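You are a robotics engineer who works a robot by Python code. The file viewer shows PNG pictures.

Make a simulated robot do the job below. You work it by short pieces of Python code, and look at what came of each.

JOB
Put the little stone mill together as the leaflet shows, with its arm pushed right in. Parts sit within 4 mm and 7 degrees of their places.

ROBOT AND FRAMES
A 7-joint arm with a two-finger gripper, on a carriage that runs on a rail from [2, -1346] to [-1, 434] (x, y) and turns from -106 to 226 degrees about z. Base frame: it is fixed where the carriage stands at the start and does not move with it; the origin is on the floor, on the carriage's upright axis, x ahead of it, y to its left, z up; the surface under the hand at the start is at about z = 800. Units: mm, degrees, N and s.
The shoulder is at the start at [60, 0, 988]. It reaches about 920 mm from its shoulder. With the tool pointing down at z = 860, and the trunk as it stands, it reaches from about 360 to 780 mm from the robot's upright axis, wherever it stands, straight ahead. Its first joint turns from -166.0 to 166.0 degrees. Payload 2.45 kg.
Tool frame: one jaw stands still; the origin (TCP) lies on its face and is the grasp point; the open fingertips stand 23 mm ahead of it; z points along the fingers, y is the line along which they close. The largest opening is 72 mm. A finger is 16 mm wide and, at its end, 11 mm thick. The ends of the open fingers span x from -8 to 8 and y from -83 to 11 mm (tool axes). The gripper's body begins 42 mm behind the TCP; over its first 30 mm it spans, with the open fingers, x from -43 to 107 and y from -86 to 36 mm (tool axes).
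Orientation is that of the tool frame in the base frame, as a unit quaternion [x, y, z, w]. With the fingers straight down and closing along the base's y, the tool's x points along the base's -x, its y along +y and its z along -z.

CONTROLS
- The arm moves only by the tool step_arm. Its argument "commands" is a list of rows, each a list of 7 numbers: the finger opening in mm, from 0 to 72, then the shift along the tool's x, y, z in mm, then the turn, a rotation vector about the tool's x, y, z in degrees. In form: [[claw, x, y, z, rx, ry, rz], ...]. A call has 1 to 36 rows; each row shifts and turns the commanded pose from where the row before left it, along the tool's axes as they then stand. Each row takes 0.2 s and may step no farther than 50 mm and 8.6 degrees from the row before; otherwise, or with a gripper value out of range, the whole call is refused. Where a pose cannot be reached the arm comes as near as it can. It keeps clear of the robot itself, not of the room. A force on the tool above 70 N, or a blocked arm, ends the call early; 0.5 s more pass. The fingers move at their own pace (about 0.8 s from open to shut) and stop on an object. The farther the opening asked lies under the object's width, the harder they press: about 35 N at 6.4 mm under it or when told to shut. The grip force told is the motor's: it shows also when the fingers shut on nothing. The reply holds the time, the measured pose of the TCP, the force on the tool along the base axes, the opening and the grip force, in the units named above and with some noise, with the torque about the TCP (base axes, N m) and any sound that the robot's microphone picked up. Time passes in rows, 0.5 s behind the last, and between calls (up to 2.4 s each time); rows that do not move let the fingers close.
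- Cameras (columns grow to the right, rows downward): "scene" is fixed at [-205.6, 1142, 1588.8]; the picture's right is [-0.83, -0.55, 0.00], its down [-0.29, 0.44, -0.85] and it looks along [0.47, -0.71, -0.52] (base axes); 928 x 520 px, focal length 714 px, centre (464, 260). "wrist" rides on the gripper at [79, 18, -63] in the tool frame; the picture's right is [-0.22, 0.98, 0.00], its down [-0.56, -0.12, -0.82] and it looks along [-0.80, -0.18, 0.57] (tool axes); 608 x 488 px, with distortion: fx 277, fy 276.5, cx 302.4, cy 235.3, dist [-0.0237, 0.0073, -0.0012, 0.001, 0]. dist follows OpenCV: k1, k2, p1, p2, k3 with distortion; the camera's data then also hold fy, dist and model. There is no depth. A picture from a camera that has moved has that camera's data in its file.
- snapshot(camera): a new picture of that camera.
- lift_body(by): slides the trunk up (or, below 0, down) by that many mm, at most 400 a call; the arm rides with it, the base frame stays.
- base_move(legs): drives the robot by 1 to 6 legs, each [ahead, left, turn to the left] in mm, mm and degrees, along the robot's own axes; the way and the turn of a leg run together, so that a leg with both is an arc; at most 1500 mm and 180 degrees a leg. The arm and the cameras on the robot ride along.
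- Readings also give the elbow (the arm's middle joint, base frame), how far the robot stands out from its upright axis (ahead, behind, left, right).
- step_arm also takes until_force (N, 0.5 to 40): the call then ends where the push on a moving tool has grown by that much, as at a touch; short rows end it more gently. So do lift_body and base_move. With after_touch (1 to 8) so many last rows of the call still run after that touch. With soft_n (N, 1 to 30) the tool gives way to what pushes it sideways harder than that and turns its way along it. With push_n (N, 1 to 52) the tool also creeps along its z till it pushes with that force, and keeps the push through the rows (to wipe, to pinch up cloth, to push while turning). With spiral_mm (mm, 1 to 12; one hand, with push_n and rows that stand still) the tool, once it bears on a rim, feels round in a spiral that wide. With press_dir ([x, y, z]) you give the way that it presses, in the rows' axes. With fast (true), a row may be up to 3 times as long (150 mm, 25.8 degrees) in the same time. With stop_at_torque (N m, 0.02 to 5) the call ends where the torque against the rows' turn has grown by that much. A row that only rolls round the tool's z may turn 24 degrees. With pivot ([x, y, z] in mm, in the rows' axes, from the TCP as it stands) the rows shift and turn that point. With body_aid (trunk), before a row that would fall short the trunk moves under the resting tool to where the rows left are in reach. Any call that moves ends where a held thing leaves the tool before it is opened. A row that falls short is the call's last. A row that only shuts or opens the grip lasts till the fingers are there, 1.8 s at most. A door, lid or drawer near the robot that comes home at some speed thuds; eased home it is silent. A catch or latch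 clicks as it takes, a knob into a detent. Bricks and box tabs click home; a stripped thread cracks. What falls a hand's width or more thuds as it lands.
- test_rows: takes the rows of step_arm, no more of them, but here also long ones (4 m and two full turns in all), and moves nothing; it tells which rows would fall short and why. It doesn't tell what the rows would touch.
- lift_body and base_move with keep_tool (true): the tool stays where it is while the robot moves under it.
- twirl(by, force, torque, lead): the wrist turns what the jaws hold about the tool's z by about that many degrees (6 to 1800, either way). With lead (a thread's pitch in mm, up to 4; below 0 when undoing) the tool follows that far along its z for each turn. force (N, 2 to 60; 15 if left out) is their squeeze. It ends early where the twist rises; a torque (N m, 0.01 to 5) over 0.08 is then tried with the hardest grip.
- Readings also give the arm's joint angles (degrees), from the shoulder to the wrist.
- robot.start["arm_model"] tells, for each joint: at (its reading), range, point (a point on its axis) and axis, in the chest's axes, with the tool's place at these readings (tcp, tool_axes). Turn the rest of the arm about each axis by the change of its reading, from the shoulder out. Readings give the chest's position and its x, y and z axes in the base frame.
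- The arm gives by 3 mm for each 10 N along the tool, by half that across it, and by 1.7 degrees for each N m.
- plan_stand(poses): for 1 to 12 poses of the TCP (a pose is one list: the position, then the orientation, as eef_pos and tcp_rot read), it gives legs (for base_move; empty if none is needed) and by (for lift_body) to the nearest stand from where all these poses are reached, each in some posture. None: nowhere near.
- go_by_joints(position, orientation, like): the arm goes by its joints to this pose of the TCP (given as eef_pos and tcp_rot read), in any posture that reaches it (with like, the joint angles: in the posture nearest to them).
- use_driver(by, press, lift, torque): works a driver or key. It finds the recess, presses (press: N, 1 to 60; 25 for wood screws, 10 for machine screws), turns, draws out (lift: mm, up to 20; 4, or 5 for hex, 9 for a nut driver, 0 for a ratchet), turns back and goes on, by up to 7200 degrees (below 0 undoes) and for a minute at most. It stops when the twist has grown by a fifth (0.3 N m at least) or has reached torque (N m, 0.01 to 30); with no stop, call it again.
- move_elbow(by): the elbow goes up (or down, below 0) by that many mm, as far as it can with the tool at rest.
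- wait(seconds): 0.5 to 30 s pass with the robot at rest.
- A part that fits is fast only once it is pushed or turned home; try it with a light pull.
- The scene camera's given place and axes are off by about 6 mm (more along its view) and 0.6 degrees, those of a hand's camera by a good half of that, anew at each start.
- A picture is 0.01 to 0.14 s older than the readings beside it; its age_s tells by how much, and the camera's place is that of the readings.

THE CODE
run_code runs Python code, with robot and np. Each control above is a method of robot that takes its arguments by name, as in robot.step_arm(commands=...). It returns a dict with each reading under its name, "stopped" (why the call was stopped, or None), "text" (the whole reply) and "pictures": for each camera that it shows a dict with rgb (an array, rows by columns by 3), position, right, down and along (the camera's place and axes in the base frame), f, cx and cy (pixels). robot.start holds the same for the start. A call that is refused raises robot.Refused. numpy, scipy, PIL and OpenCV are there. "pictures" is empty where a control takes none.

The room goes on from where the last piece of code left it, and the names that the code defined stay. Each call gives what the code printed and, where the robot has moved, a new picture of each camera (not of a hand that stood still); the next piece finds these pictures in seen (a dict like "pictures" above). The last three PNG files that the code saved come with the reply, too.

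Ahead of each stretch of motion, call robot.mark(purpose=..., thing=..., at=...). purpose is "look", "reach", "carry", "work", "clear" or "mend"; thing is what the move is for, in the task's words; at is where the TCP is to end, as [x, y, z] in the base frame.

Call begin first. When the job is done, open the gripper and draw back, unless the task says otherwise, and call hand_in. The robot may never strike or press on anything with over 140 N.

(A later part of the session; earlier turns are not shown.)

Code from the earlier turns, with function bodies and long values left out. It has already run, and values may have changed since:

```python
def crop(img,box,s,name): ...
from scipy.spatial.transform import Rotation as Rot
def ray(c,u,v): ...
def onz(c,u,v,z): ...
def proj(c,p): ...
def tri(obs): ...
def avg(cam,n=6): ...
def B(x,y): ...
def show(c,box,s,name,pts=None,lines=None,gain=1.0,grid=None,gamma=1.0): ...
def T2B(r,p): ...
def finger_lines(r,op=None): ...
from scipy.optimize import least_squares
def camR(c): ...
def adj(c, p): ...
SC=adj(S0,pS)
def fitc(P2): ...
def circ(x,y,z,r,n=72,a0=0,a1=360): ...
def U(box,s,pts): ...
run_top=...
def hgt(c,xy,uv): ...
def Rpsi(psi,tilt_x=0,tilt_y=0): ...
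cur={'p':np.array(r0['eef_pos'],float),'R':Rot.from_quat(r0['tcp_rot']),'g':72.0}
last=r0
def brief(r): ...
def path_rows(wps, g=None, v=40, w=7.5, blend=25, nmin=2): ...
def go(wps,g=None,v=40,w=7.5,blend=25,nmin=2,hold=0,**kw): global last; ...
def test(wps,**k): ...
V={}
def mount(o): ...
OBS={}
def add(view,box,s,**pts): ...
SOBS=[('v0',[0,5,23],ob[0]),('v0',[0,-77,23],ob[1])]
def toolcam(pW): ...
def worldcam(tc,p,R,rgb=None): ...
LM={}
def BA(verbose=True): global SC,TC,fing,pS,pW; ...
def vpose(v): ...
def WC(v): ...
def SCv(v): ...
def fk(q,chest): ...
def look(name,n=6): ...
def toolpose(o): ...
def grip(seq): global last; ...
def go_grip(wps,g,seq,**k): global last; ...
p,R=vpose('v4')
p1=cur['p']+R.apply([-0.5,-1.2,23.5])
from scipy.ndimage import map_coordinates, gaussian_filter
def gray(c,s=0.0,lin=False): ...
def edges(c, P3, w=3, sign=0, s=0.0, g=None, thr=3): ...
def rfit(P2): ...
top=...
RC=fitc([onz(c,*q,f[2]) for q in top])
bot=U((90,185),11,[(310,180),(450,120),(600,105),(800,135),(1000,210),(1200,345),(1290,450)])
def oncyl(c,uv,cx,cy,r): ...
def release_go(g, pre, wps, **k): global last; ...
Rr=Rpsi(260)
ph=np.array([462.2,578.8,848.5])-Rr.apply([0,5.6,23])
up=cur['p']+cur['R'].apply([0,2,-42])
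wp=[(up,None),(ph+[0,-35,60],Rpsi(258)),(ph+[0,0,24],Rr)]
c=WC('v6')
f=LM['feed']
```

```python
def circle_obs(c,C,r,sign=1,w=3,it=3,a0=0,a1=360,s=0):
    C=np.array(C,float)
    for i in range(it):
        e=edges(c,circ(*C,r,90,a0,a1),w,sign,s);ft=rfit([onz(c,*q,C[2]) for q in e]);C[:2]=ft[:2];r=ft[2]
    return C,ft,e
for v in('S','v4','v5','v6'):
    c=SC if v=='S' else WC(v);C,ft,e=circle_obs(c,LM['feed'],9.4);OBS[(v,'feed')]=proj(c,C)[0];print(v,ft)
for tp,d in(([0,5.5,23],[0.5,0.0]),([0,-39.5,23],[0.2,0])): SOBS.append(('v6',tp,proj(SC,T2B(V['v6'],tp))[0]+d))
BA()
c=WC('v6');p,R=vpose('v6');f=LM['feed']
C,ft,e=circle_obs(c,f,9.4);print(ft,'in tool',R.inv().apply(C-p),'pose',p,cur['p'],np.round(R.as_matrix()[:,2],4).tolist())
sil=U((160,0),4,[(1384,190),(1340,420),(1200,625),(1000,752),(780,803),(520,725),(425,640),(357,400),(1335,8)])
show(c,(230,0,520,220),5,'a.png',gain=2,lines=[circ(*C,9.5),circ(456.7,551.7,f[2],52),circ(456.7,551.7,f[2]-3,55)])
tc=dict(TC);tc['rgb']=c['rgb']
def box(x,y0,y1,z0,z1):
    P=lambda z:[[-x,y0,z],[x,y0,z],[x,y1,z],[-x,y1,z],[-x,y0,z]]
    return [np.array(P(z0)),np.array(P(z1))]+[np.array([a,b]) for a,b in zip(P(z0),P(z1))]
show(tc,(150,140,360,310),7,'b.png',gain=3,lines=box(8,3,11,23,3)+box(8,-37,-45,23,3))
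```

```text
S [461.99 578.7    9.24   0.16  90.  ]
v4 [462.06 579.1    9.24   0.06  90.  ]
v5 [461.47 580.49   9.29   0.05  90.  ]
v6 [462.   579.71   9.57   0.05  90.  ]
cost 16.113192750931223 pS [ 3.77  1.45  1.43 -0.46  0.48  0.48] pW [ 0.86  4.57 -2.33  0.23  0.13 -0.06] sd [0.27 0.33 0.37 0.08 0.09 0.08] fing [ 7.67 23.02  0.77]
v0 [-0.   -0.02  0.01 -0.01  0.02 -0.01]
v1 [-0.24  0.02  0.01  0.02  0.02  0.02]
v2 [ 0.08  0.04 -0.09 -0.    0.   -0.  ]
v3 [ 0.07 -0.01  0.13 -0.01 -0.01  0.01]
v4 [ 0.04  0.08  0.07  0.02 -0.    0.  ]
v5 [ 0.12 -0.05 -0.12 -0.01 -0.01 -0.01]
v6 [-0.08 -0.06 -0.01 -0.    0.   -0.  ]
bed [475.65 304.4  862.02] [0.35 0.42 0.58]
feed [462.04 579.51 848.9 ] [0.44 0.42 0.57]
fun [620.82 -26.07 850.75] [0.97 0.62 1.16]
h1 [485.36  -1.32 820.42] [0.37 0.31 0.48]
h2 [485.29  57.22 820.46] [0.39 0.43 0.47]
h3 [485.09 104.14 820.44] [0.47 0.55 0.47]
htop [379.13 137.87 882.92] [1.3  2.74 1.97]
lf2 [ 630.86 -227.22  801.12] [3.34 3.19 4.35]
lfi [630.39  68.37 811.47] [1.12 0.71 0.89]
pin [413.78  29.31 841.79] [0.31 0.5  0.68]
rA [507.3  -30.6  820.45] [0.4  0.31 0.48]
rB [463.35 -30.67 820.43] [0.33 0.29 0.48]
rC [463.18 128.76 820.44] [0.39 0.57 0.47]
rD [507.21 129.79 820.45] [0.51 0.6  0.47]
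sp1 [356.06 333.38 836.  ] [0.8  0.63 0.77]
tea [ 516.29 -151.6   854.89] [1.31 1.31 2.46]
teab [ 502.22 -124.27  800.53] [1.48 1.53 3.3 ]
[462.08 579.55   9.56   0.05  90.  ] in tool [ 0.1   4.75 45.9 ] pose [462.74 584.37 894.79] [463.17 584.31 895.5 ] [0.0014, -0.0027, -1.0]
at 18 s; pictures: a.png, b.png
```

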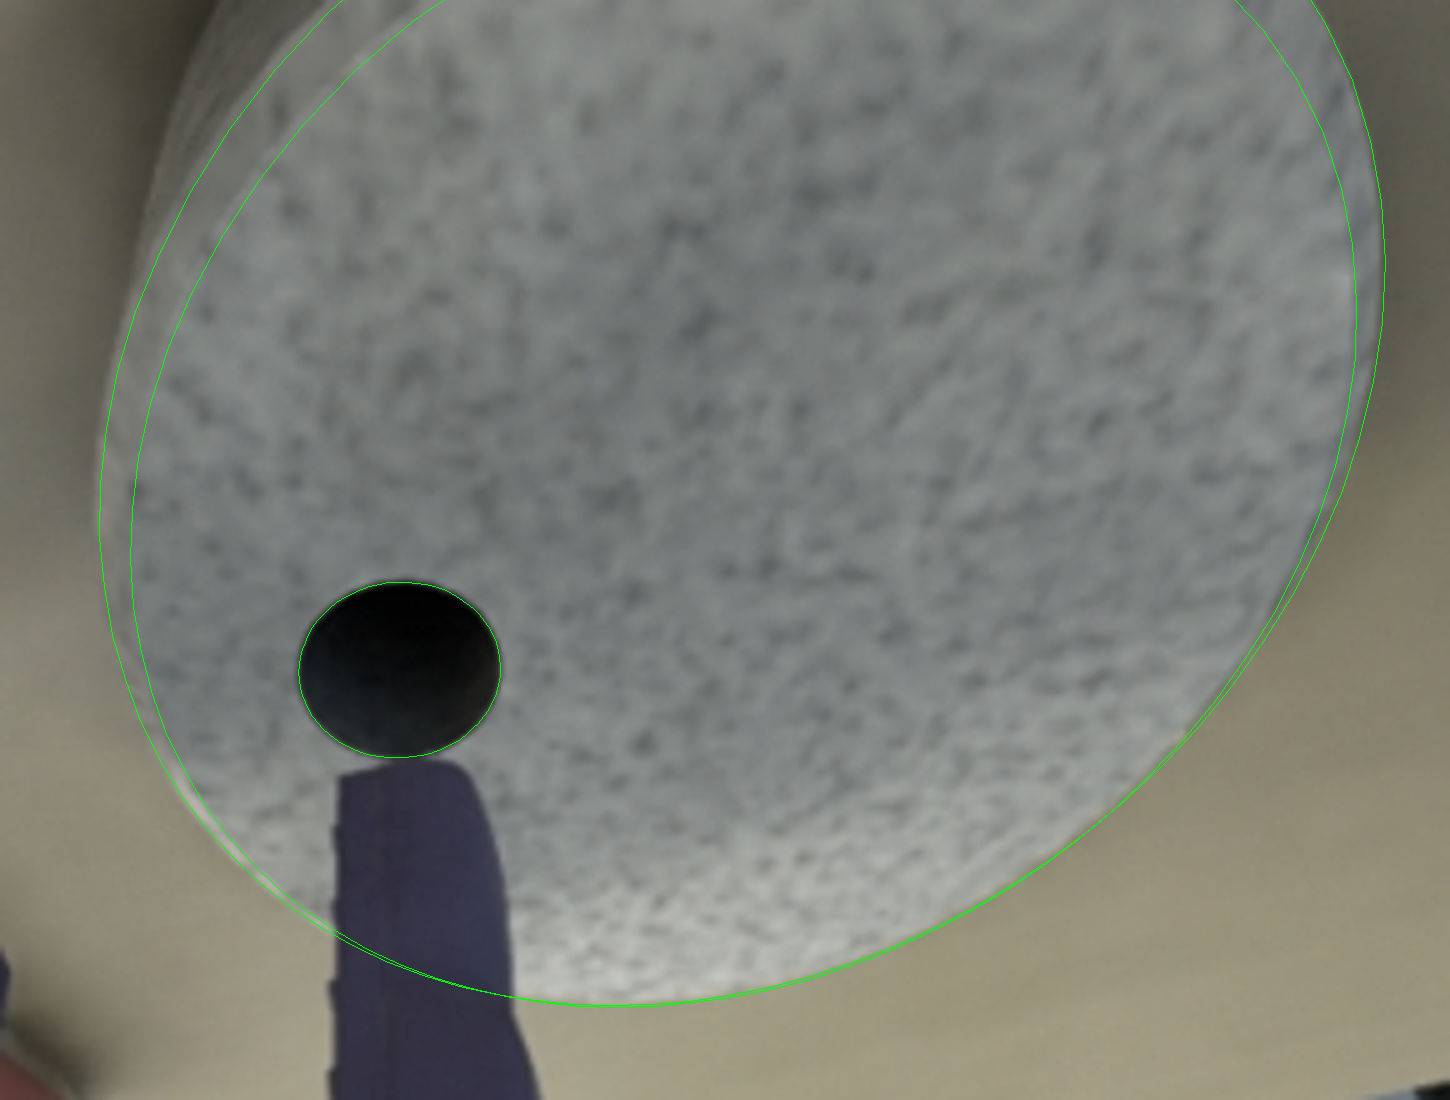

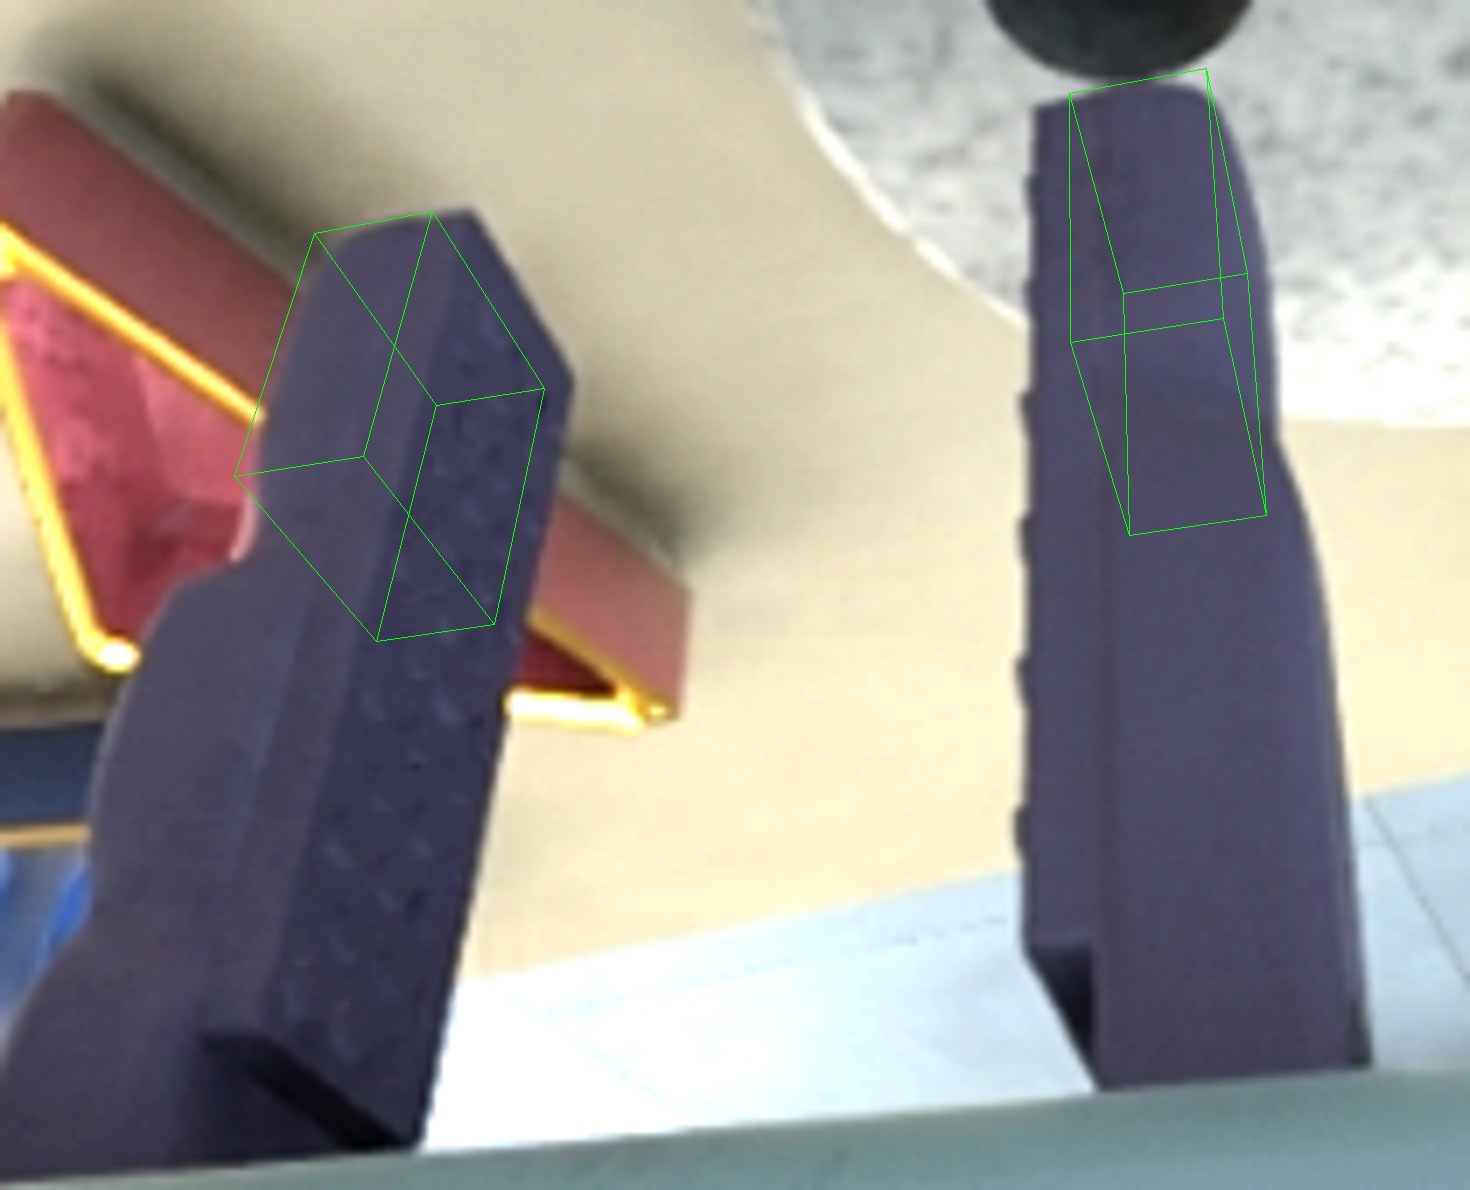

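```python
off=cur['p']-p   # commanded minus true
H=C+off
edge=np.array([0,0.5,23])
def pose_edge(y,depth,th):
    Rt=Rpsi(260,-th);return H+Rr.apply([0,y,depth])-Rt.apply(edge),Rt
for th in(4,6,8,10): print(th,end=' ');test([pose_edge(-4.3,2,th)],v=10)
```

```text
4 5 every row is in reach
6 5 every row is in reach
8 5 every row is in reach
10 5 would fall short: row 4 (row 4: the arm is stretched; short by 6.0 mm and 2.0 degrees; no clear posture reaches the last pose from here; it does with the tool turned by [30.0, -5.0, 0.0] degrees about the base axes; with body_aid the robot looks for a place from which the rows are in reach)
at 18 s; pictures: scene, wrist
```

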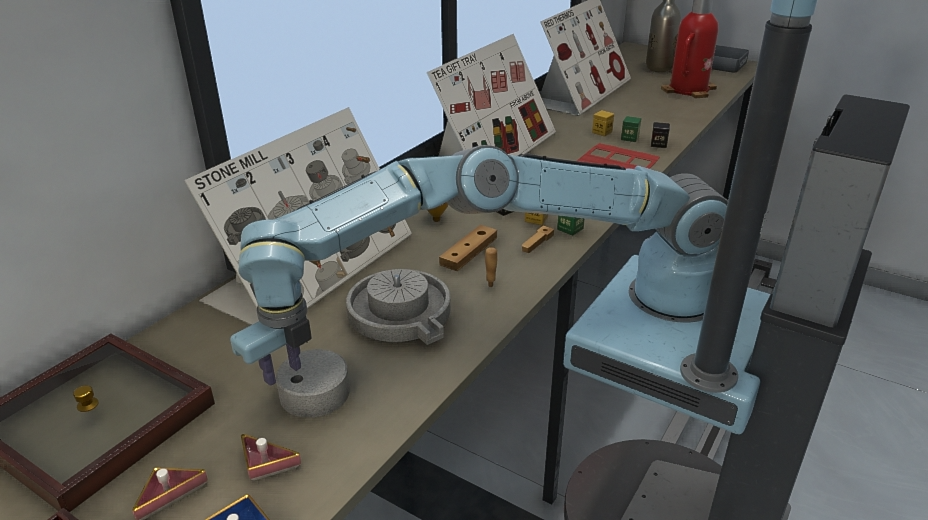

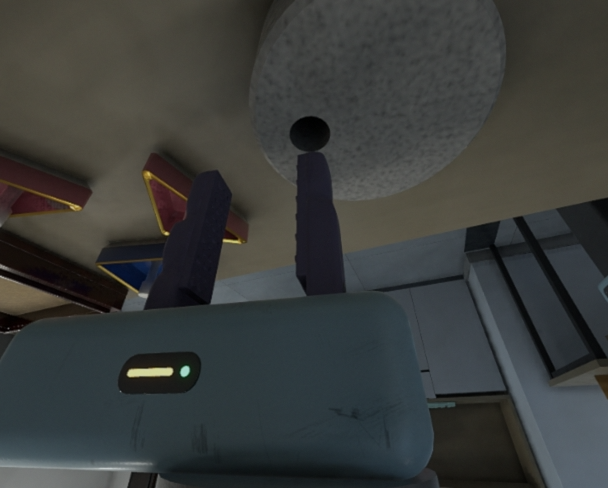

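```python
def go(wps,g=None,v=40,w=7.5,blend=25,nmin=2,hold=0,**kw):
    global last
    p0,R0=cur['p'].copy(),cur['R']
    rows,p,R,g=path_rows(wps,g,v,w,blend,nmin)
    rows+=[[g,0,0,0,0,0,0]]*hold
    r=robot.step_arm(commands=rows,**kw); last=r
    if r['stopped']:
        best=None;q,Q=p0,R0
        for row in rows:
            for t in np.linspace(0,1,41):
                a=q+Q.apply(np.array(row[1:4])*t);d=np.linalg.norm(a-r['eef_pos'])
                if best is None or d<best[0]:best=(d,a,Q*Rot.from_rotvec(np.radians(row[4:])*t))
            q=q+Q.apply(row[1:4]);Q=Q*Rot.from_rotvec(np.radians(row[4:]))
        cur.update(p=best[1],R=best[2],g=g)
    else: cur.update(p=p,R=R,g=g)
    brief(r); return r
robot.mark(purpose='reach',thing='the runner stone',at=(ph-[0,0,18]).tolist())
r=go([pose_edge(-4.4,-3,6)],v=12,w=3)
r=go([pose_edge(-4.4,3.5,6)],v=1.2,until_force=4)
o=look('v7');c=WC('v7');p,R=vpose('v7')
print('hole in tool',R.inv().apply(C-p),p,cur['p'])
show(c,(270,125,360,215),13,'a.png',gain=2.5,lines=[circ(*C,9.5)])
show(SCv('v7'),(255,335,335,415),14,'b.png',gain=1.5)
show(c,(160,0,540,260),4,'c.png',gain=1.6,lines=[circ(456.7,551.7,f[2]-3,55)])
```

```text
t 19.6 pos [462.4, 587.0, 874.3] psi 260.2 z [-0.02, -0.099, -0.995] F [0.4, 0.8, -1.4] M [0.01, 0.0, -0.01] op 33.8 ff 0.0 stop None
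    joint angles: [-52.4, 76.4, 23.8, 20.7, -60.5, 109.7, -144.8]
    joints allow a turn about the tool's z of: [320.0, -20.0]
t 21.4 pos [464.1, 586.1, 868.4] psi 260.1 z [-0.021, -0.098, -0.995] F [-0.8, 0.6, 0.4] M [0.0, 0.0, 0.0] op 33.8 ff 0.0 stop None
    joint angles: [-52.1, 76.4, 24.2, 21.9, -60.1, 108.2, -143.7]
    joints allow a turn about the tool's z of: [320.0, -30.0]
hole in tool [-0.18  5.08 20.03] [463.52 586.46 868.32] [463.78 586.68 868.93]
at 21 s; pictures: scene, wrist, a.png, b.png, c.png
```

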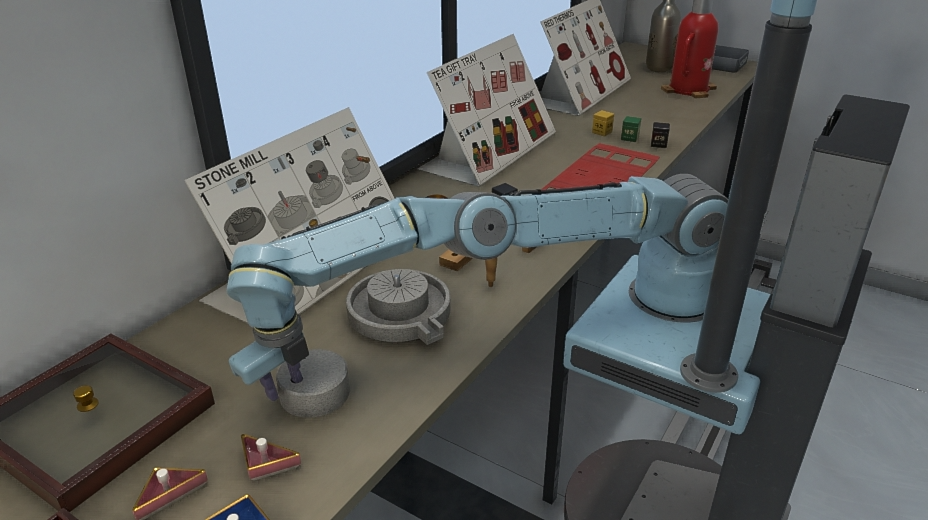

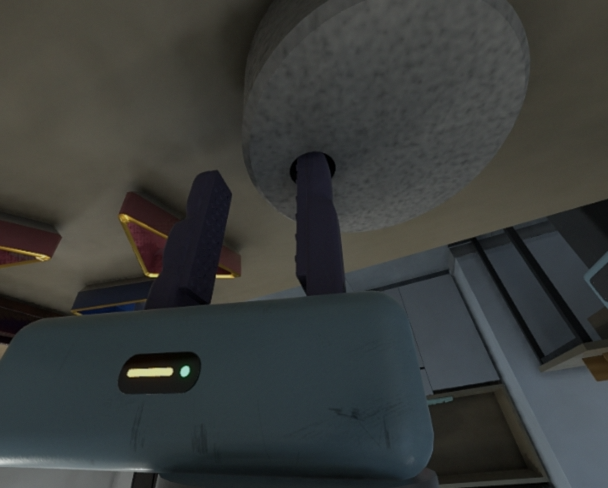

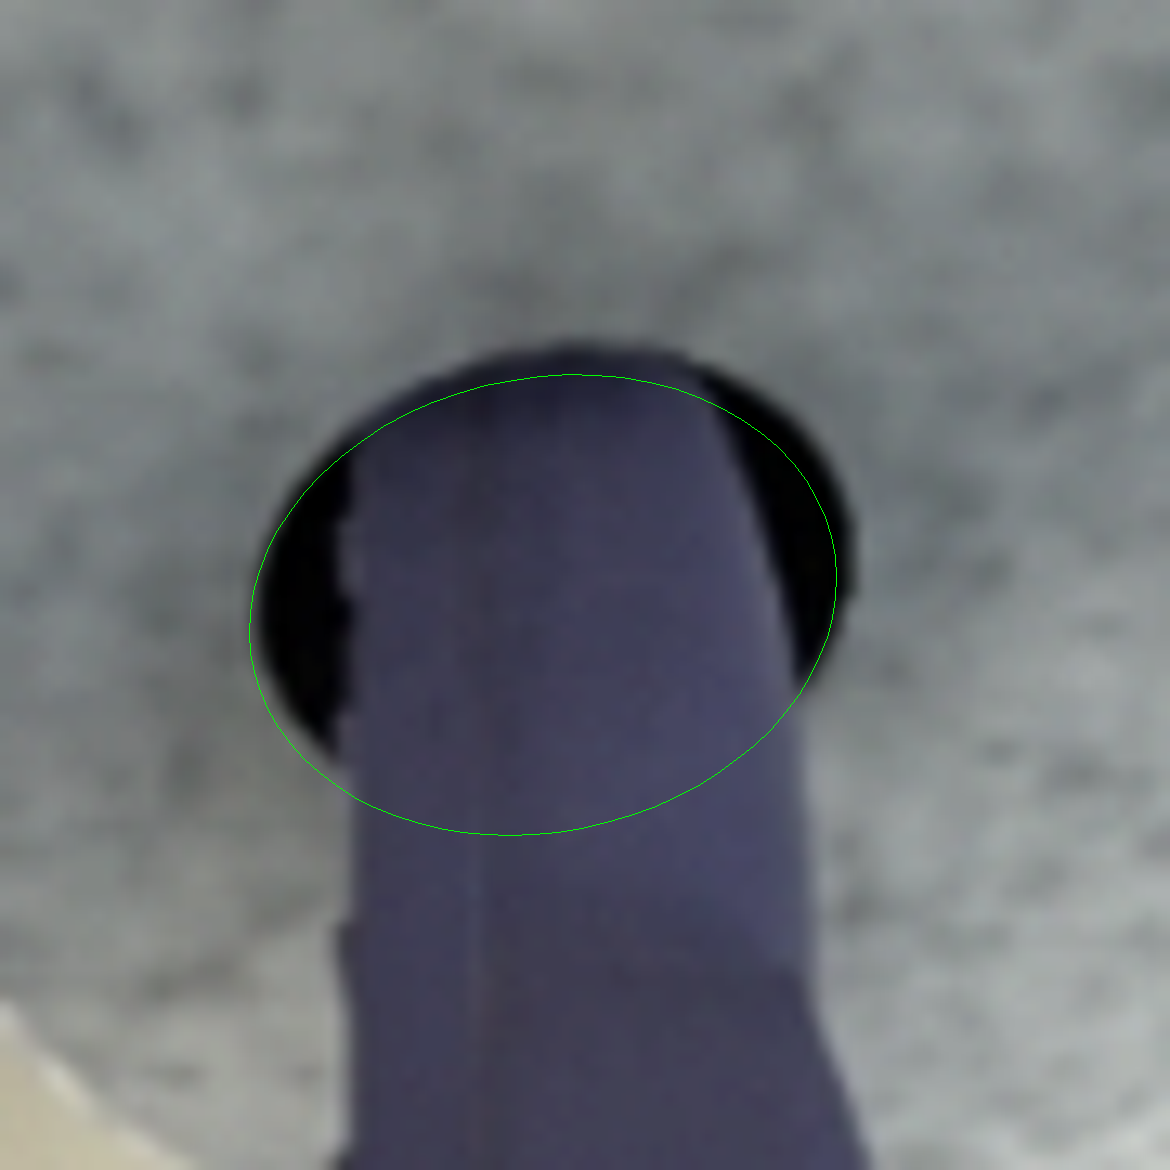

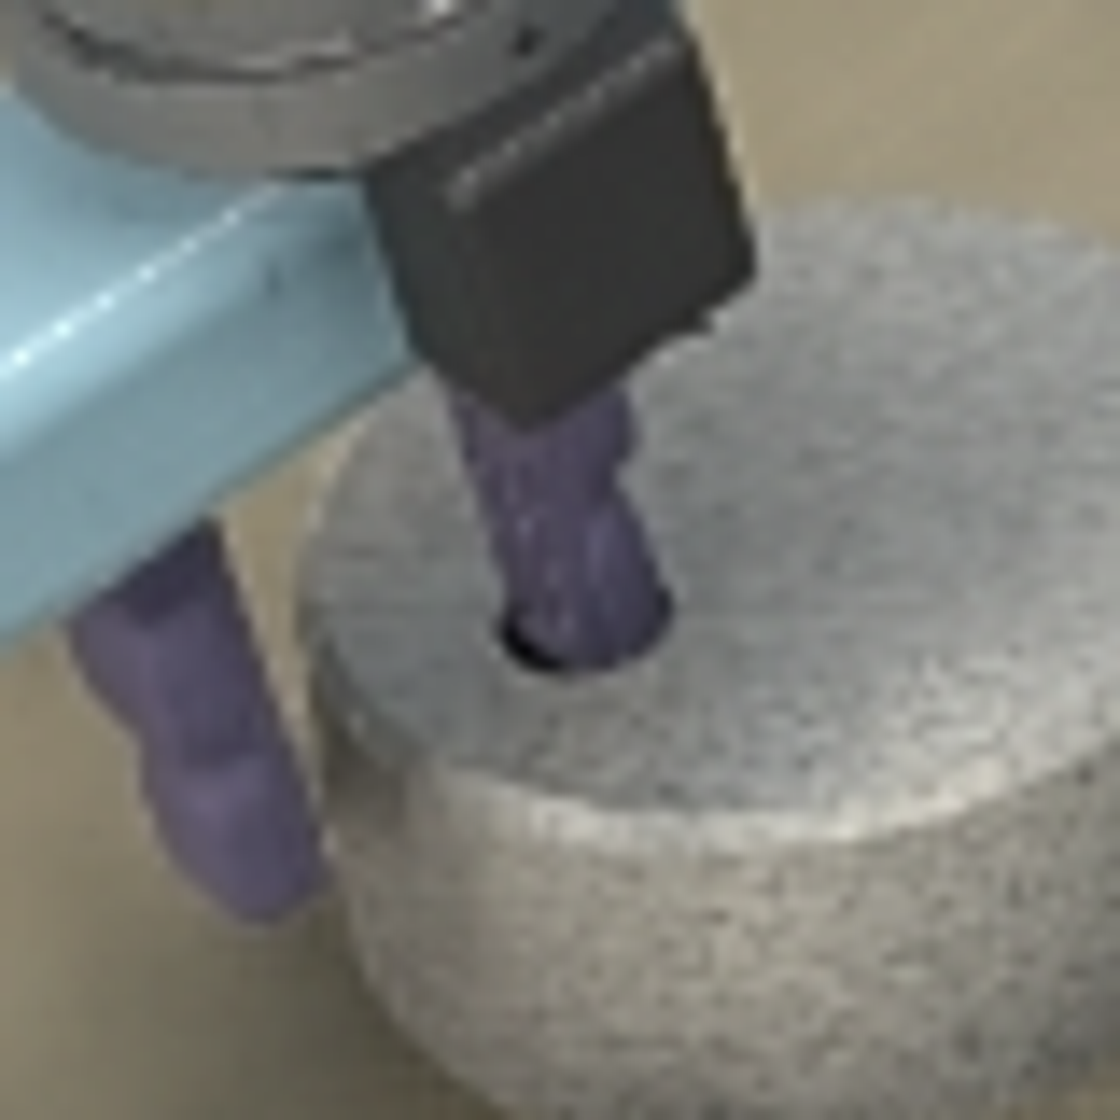

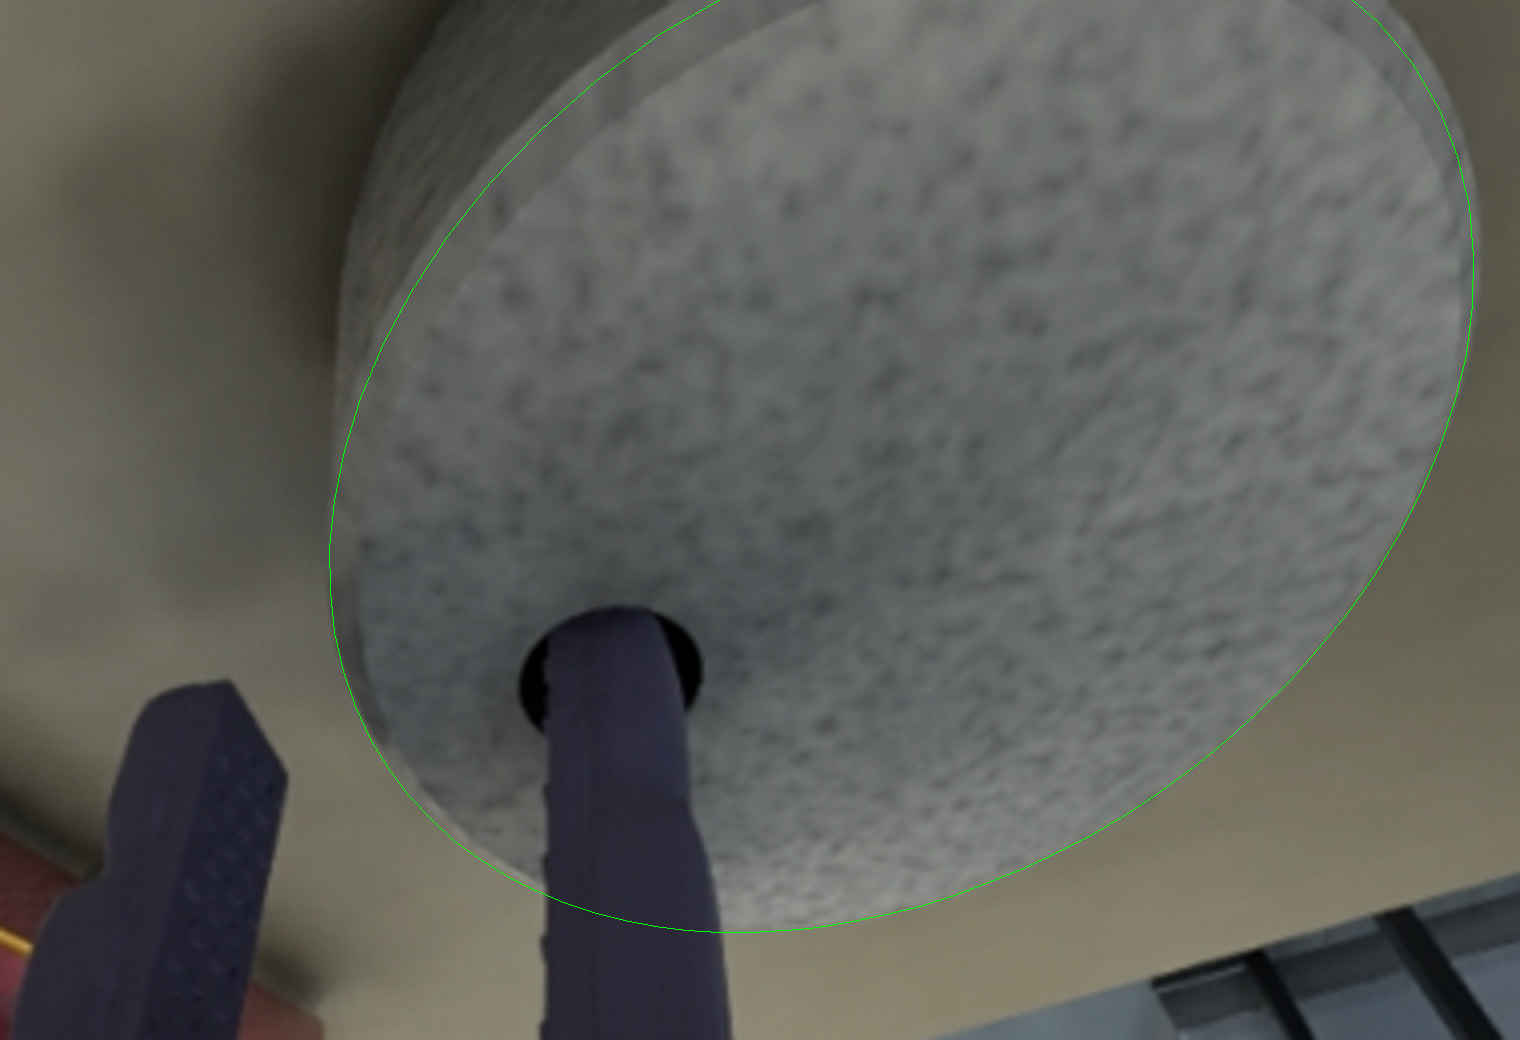

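```python
H=H+Rr.apply([0.2,0,0])
robot.mark(purpose='reach',thing='the runner stone',at=pose_edge(-4.8,22,0)[0].tolist())
r=go([pose_edge(-4.8,7,0),pose_edge(-4.8,24,0)],v=3,w=2,blend=2,until_force=10)
o=look('v8');c=WC('v8');p,R=vpose('v8')
print('hole in tool',R.inv().apply(C-p),p,cur['p'])
show(c,(270,145,360,235),13,'a.png',gain=2.5,lines=[circ(*C,9.5)])
show(SCv('v8'),(255,335,335,415),14,'b.png',gain=1.5)
```

```text
t 23.9 pos [462.4, 585.0, 848.3] psi 260.1 z [0.0, 0.004, -1.0] F [0.3, -0.2, -0.1] M [0.02, -0.02, 0.03] op 33.8 ff 0.0 stop None
    joint angles: [-46.4, 70.7, 29.8, 41.0, -54.5, 86.9, -129.3]
    joints allow a turn about the tool's z of: [320.0, -40.0]
hole in tool [ 0.11  5.41 -0.41] [462.9  584.9  848.52] [463.63 584.68 848.61]
at 24 s; pictures: scene, wrist, a.png, b.png
```

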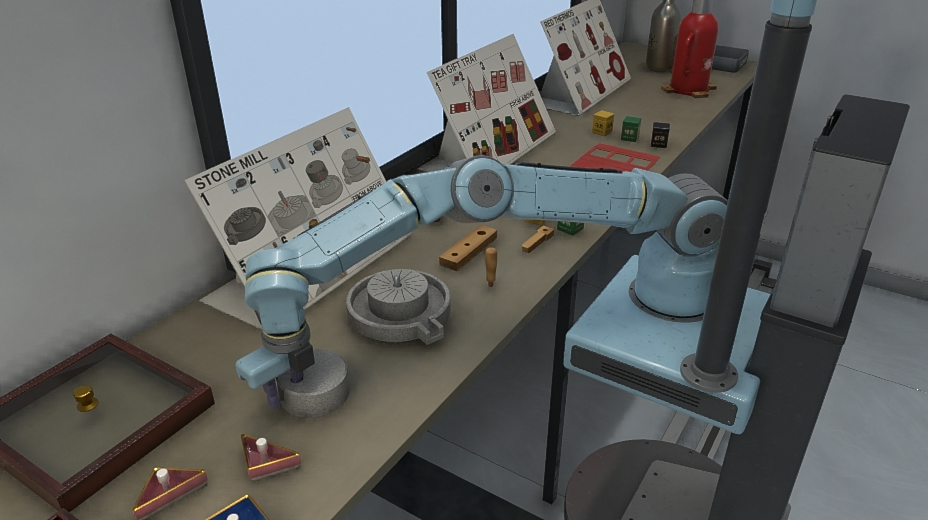

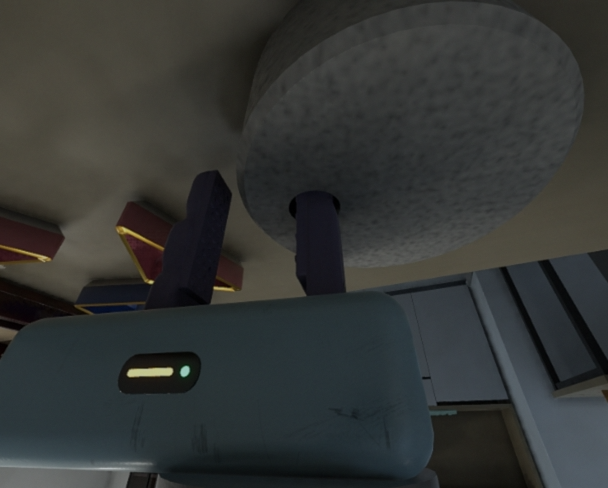

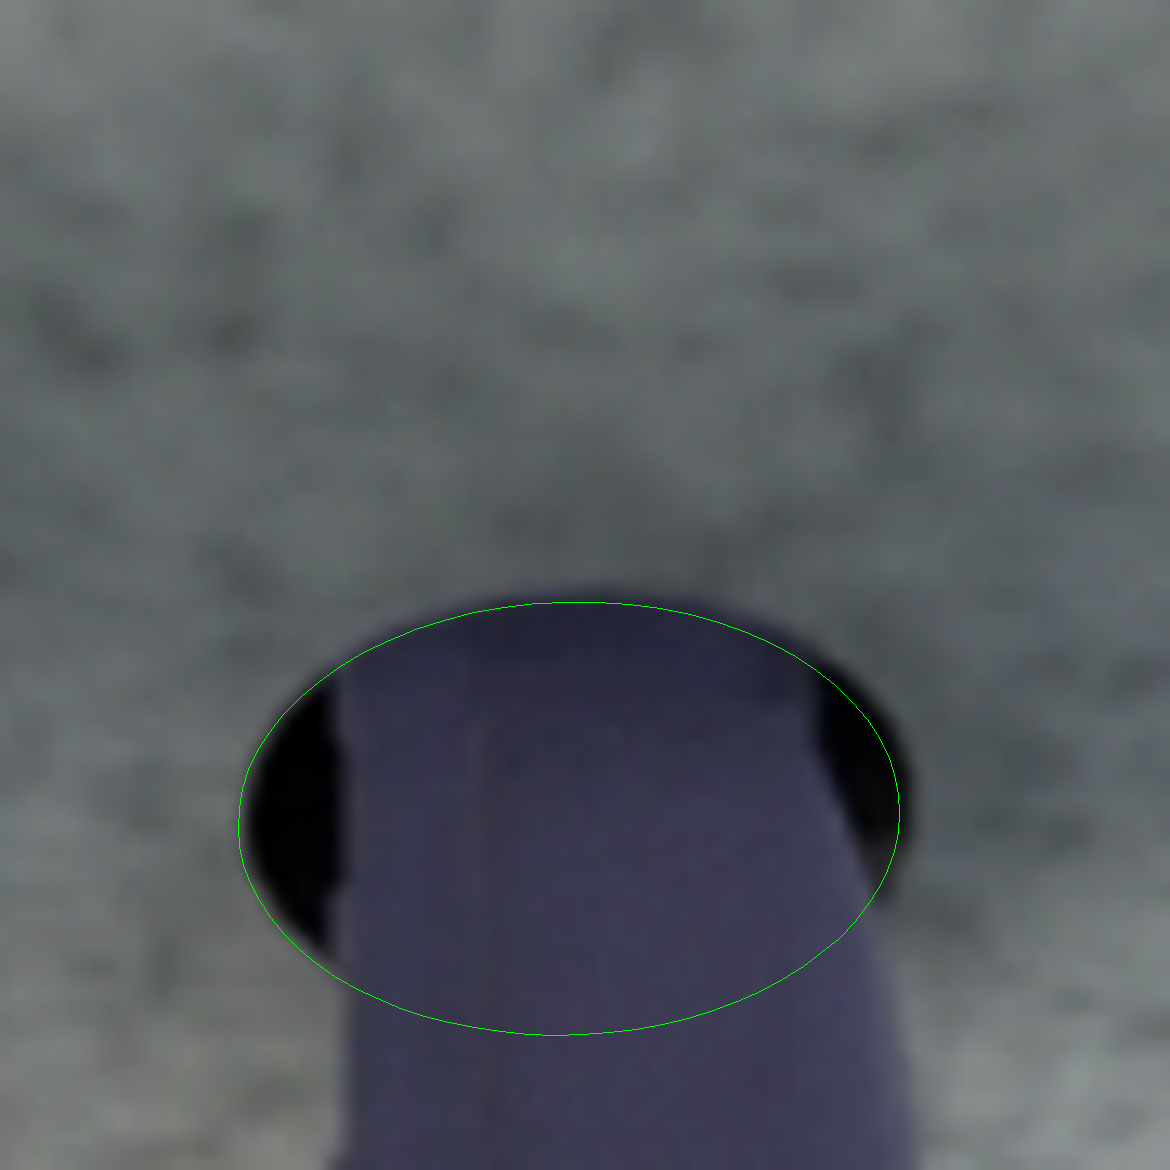

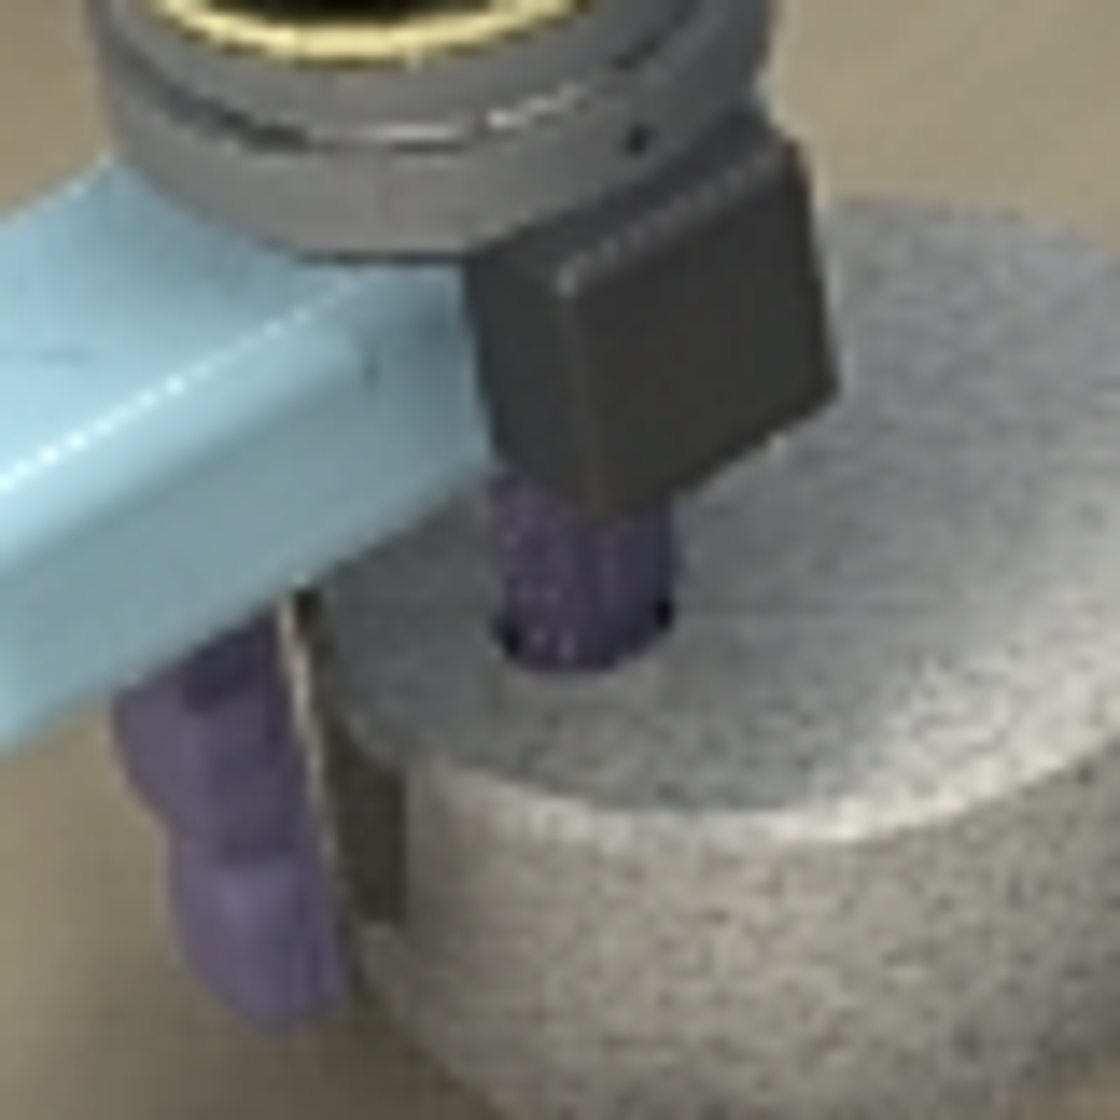

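```python
r=grip([25,0,0])
pg=cur['p'].copy()
o=look('v9')
robot.mark(purpose='carry',thing='the runner stone',at=[487,336,910])
r=go([(pg+[0,0,22],None)],v=7,hold=2)
o=look('v10')
tc=dict(TC);tc['rgb']=V['v9']['wrist']['rgb'];L=[circ(0,33.7,2.6,55),circ(0,33.7,-0.4,52),circ(0,5.7,-0.4,9.5)]
show(tc,(200,0,600,290),3.5,'a.png',gain=2,lines=L)
tc['rgb']=V['v10']['wrist']['rgb']
show(tc,(200,0,600,290),3.5,'b.png',gain=2,lines=L)
show(SCv('v10'),(235,310,365,425),10,'c.png',gain=1.5)
```

```text
t 25.3 pos [462.0, 587.2, 846.5] psi 260.4 z [-0.002, 0.002, -1.0] F [-0.9, 3.5, 0.5] M [-0.06, -0.02, 0.0] op 16.9 ff 35.0 stop None
    mean force: [0.46, 2.05, 0.18]
    joint angles: [-46.6, 70.9, 29.7, 40.6, -54.6, 87.2, -129.5]
    joints allow a turn about the tool's z of: [320.0, -40.0]
t 27.7 pos [464.9, 584.6, 870.3] psi 260.0 z [-0.002, 0.002, -1.0] F [-0.4, -1.0, -11.2] M [0.4, -0.07, -0.03] op 16.9 ff 35.0 stop None
    mean force: [-0.27, 0.07, -11.22]
    joint angles: [-46.8, 69.4, 29.4, 39.7, -54.6, 89.9, -131.1]
    joints allow a turn about the tool's z of: [320.0, -40.0]
at 28 s; pictures: scene, wrist, a.png, b.png, c.png
```

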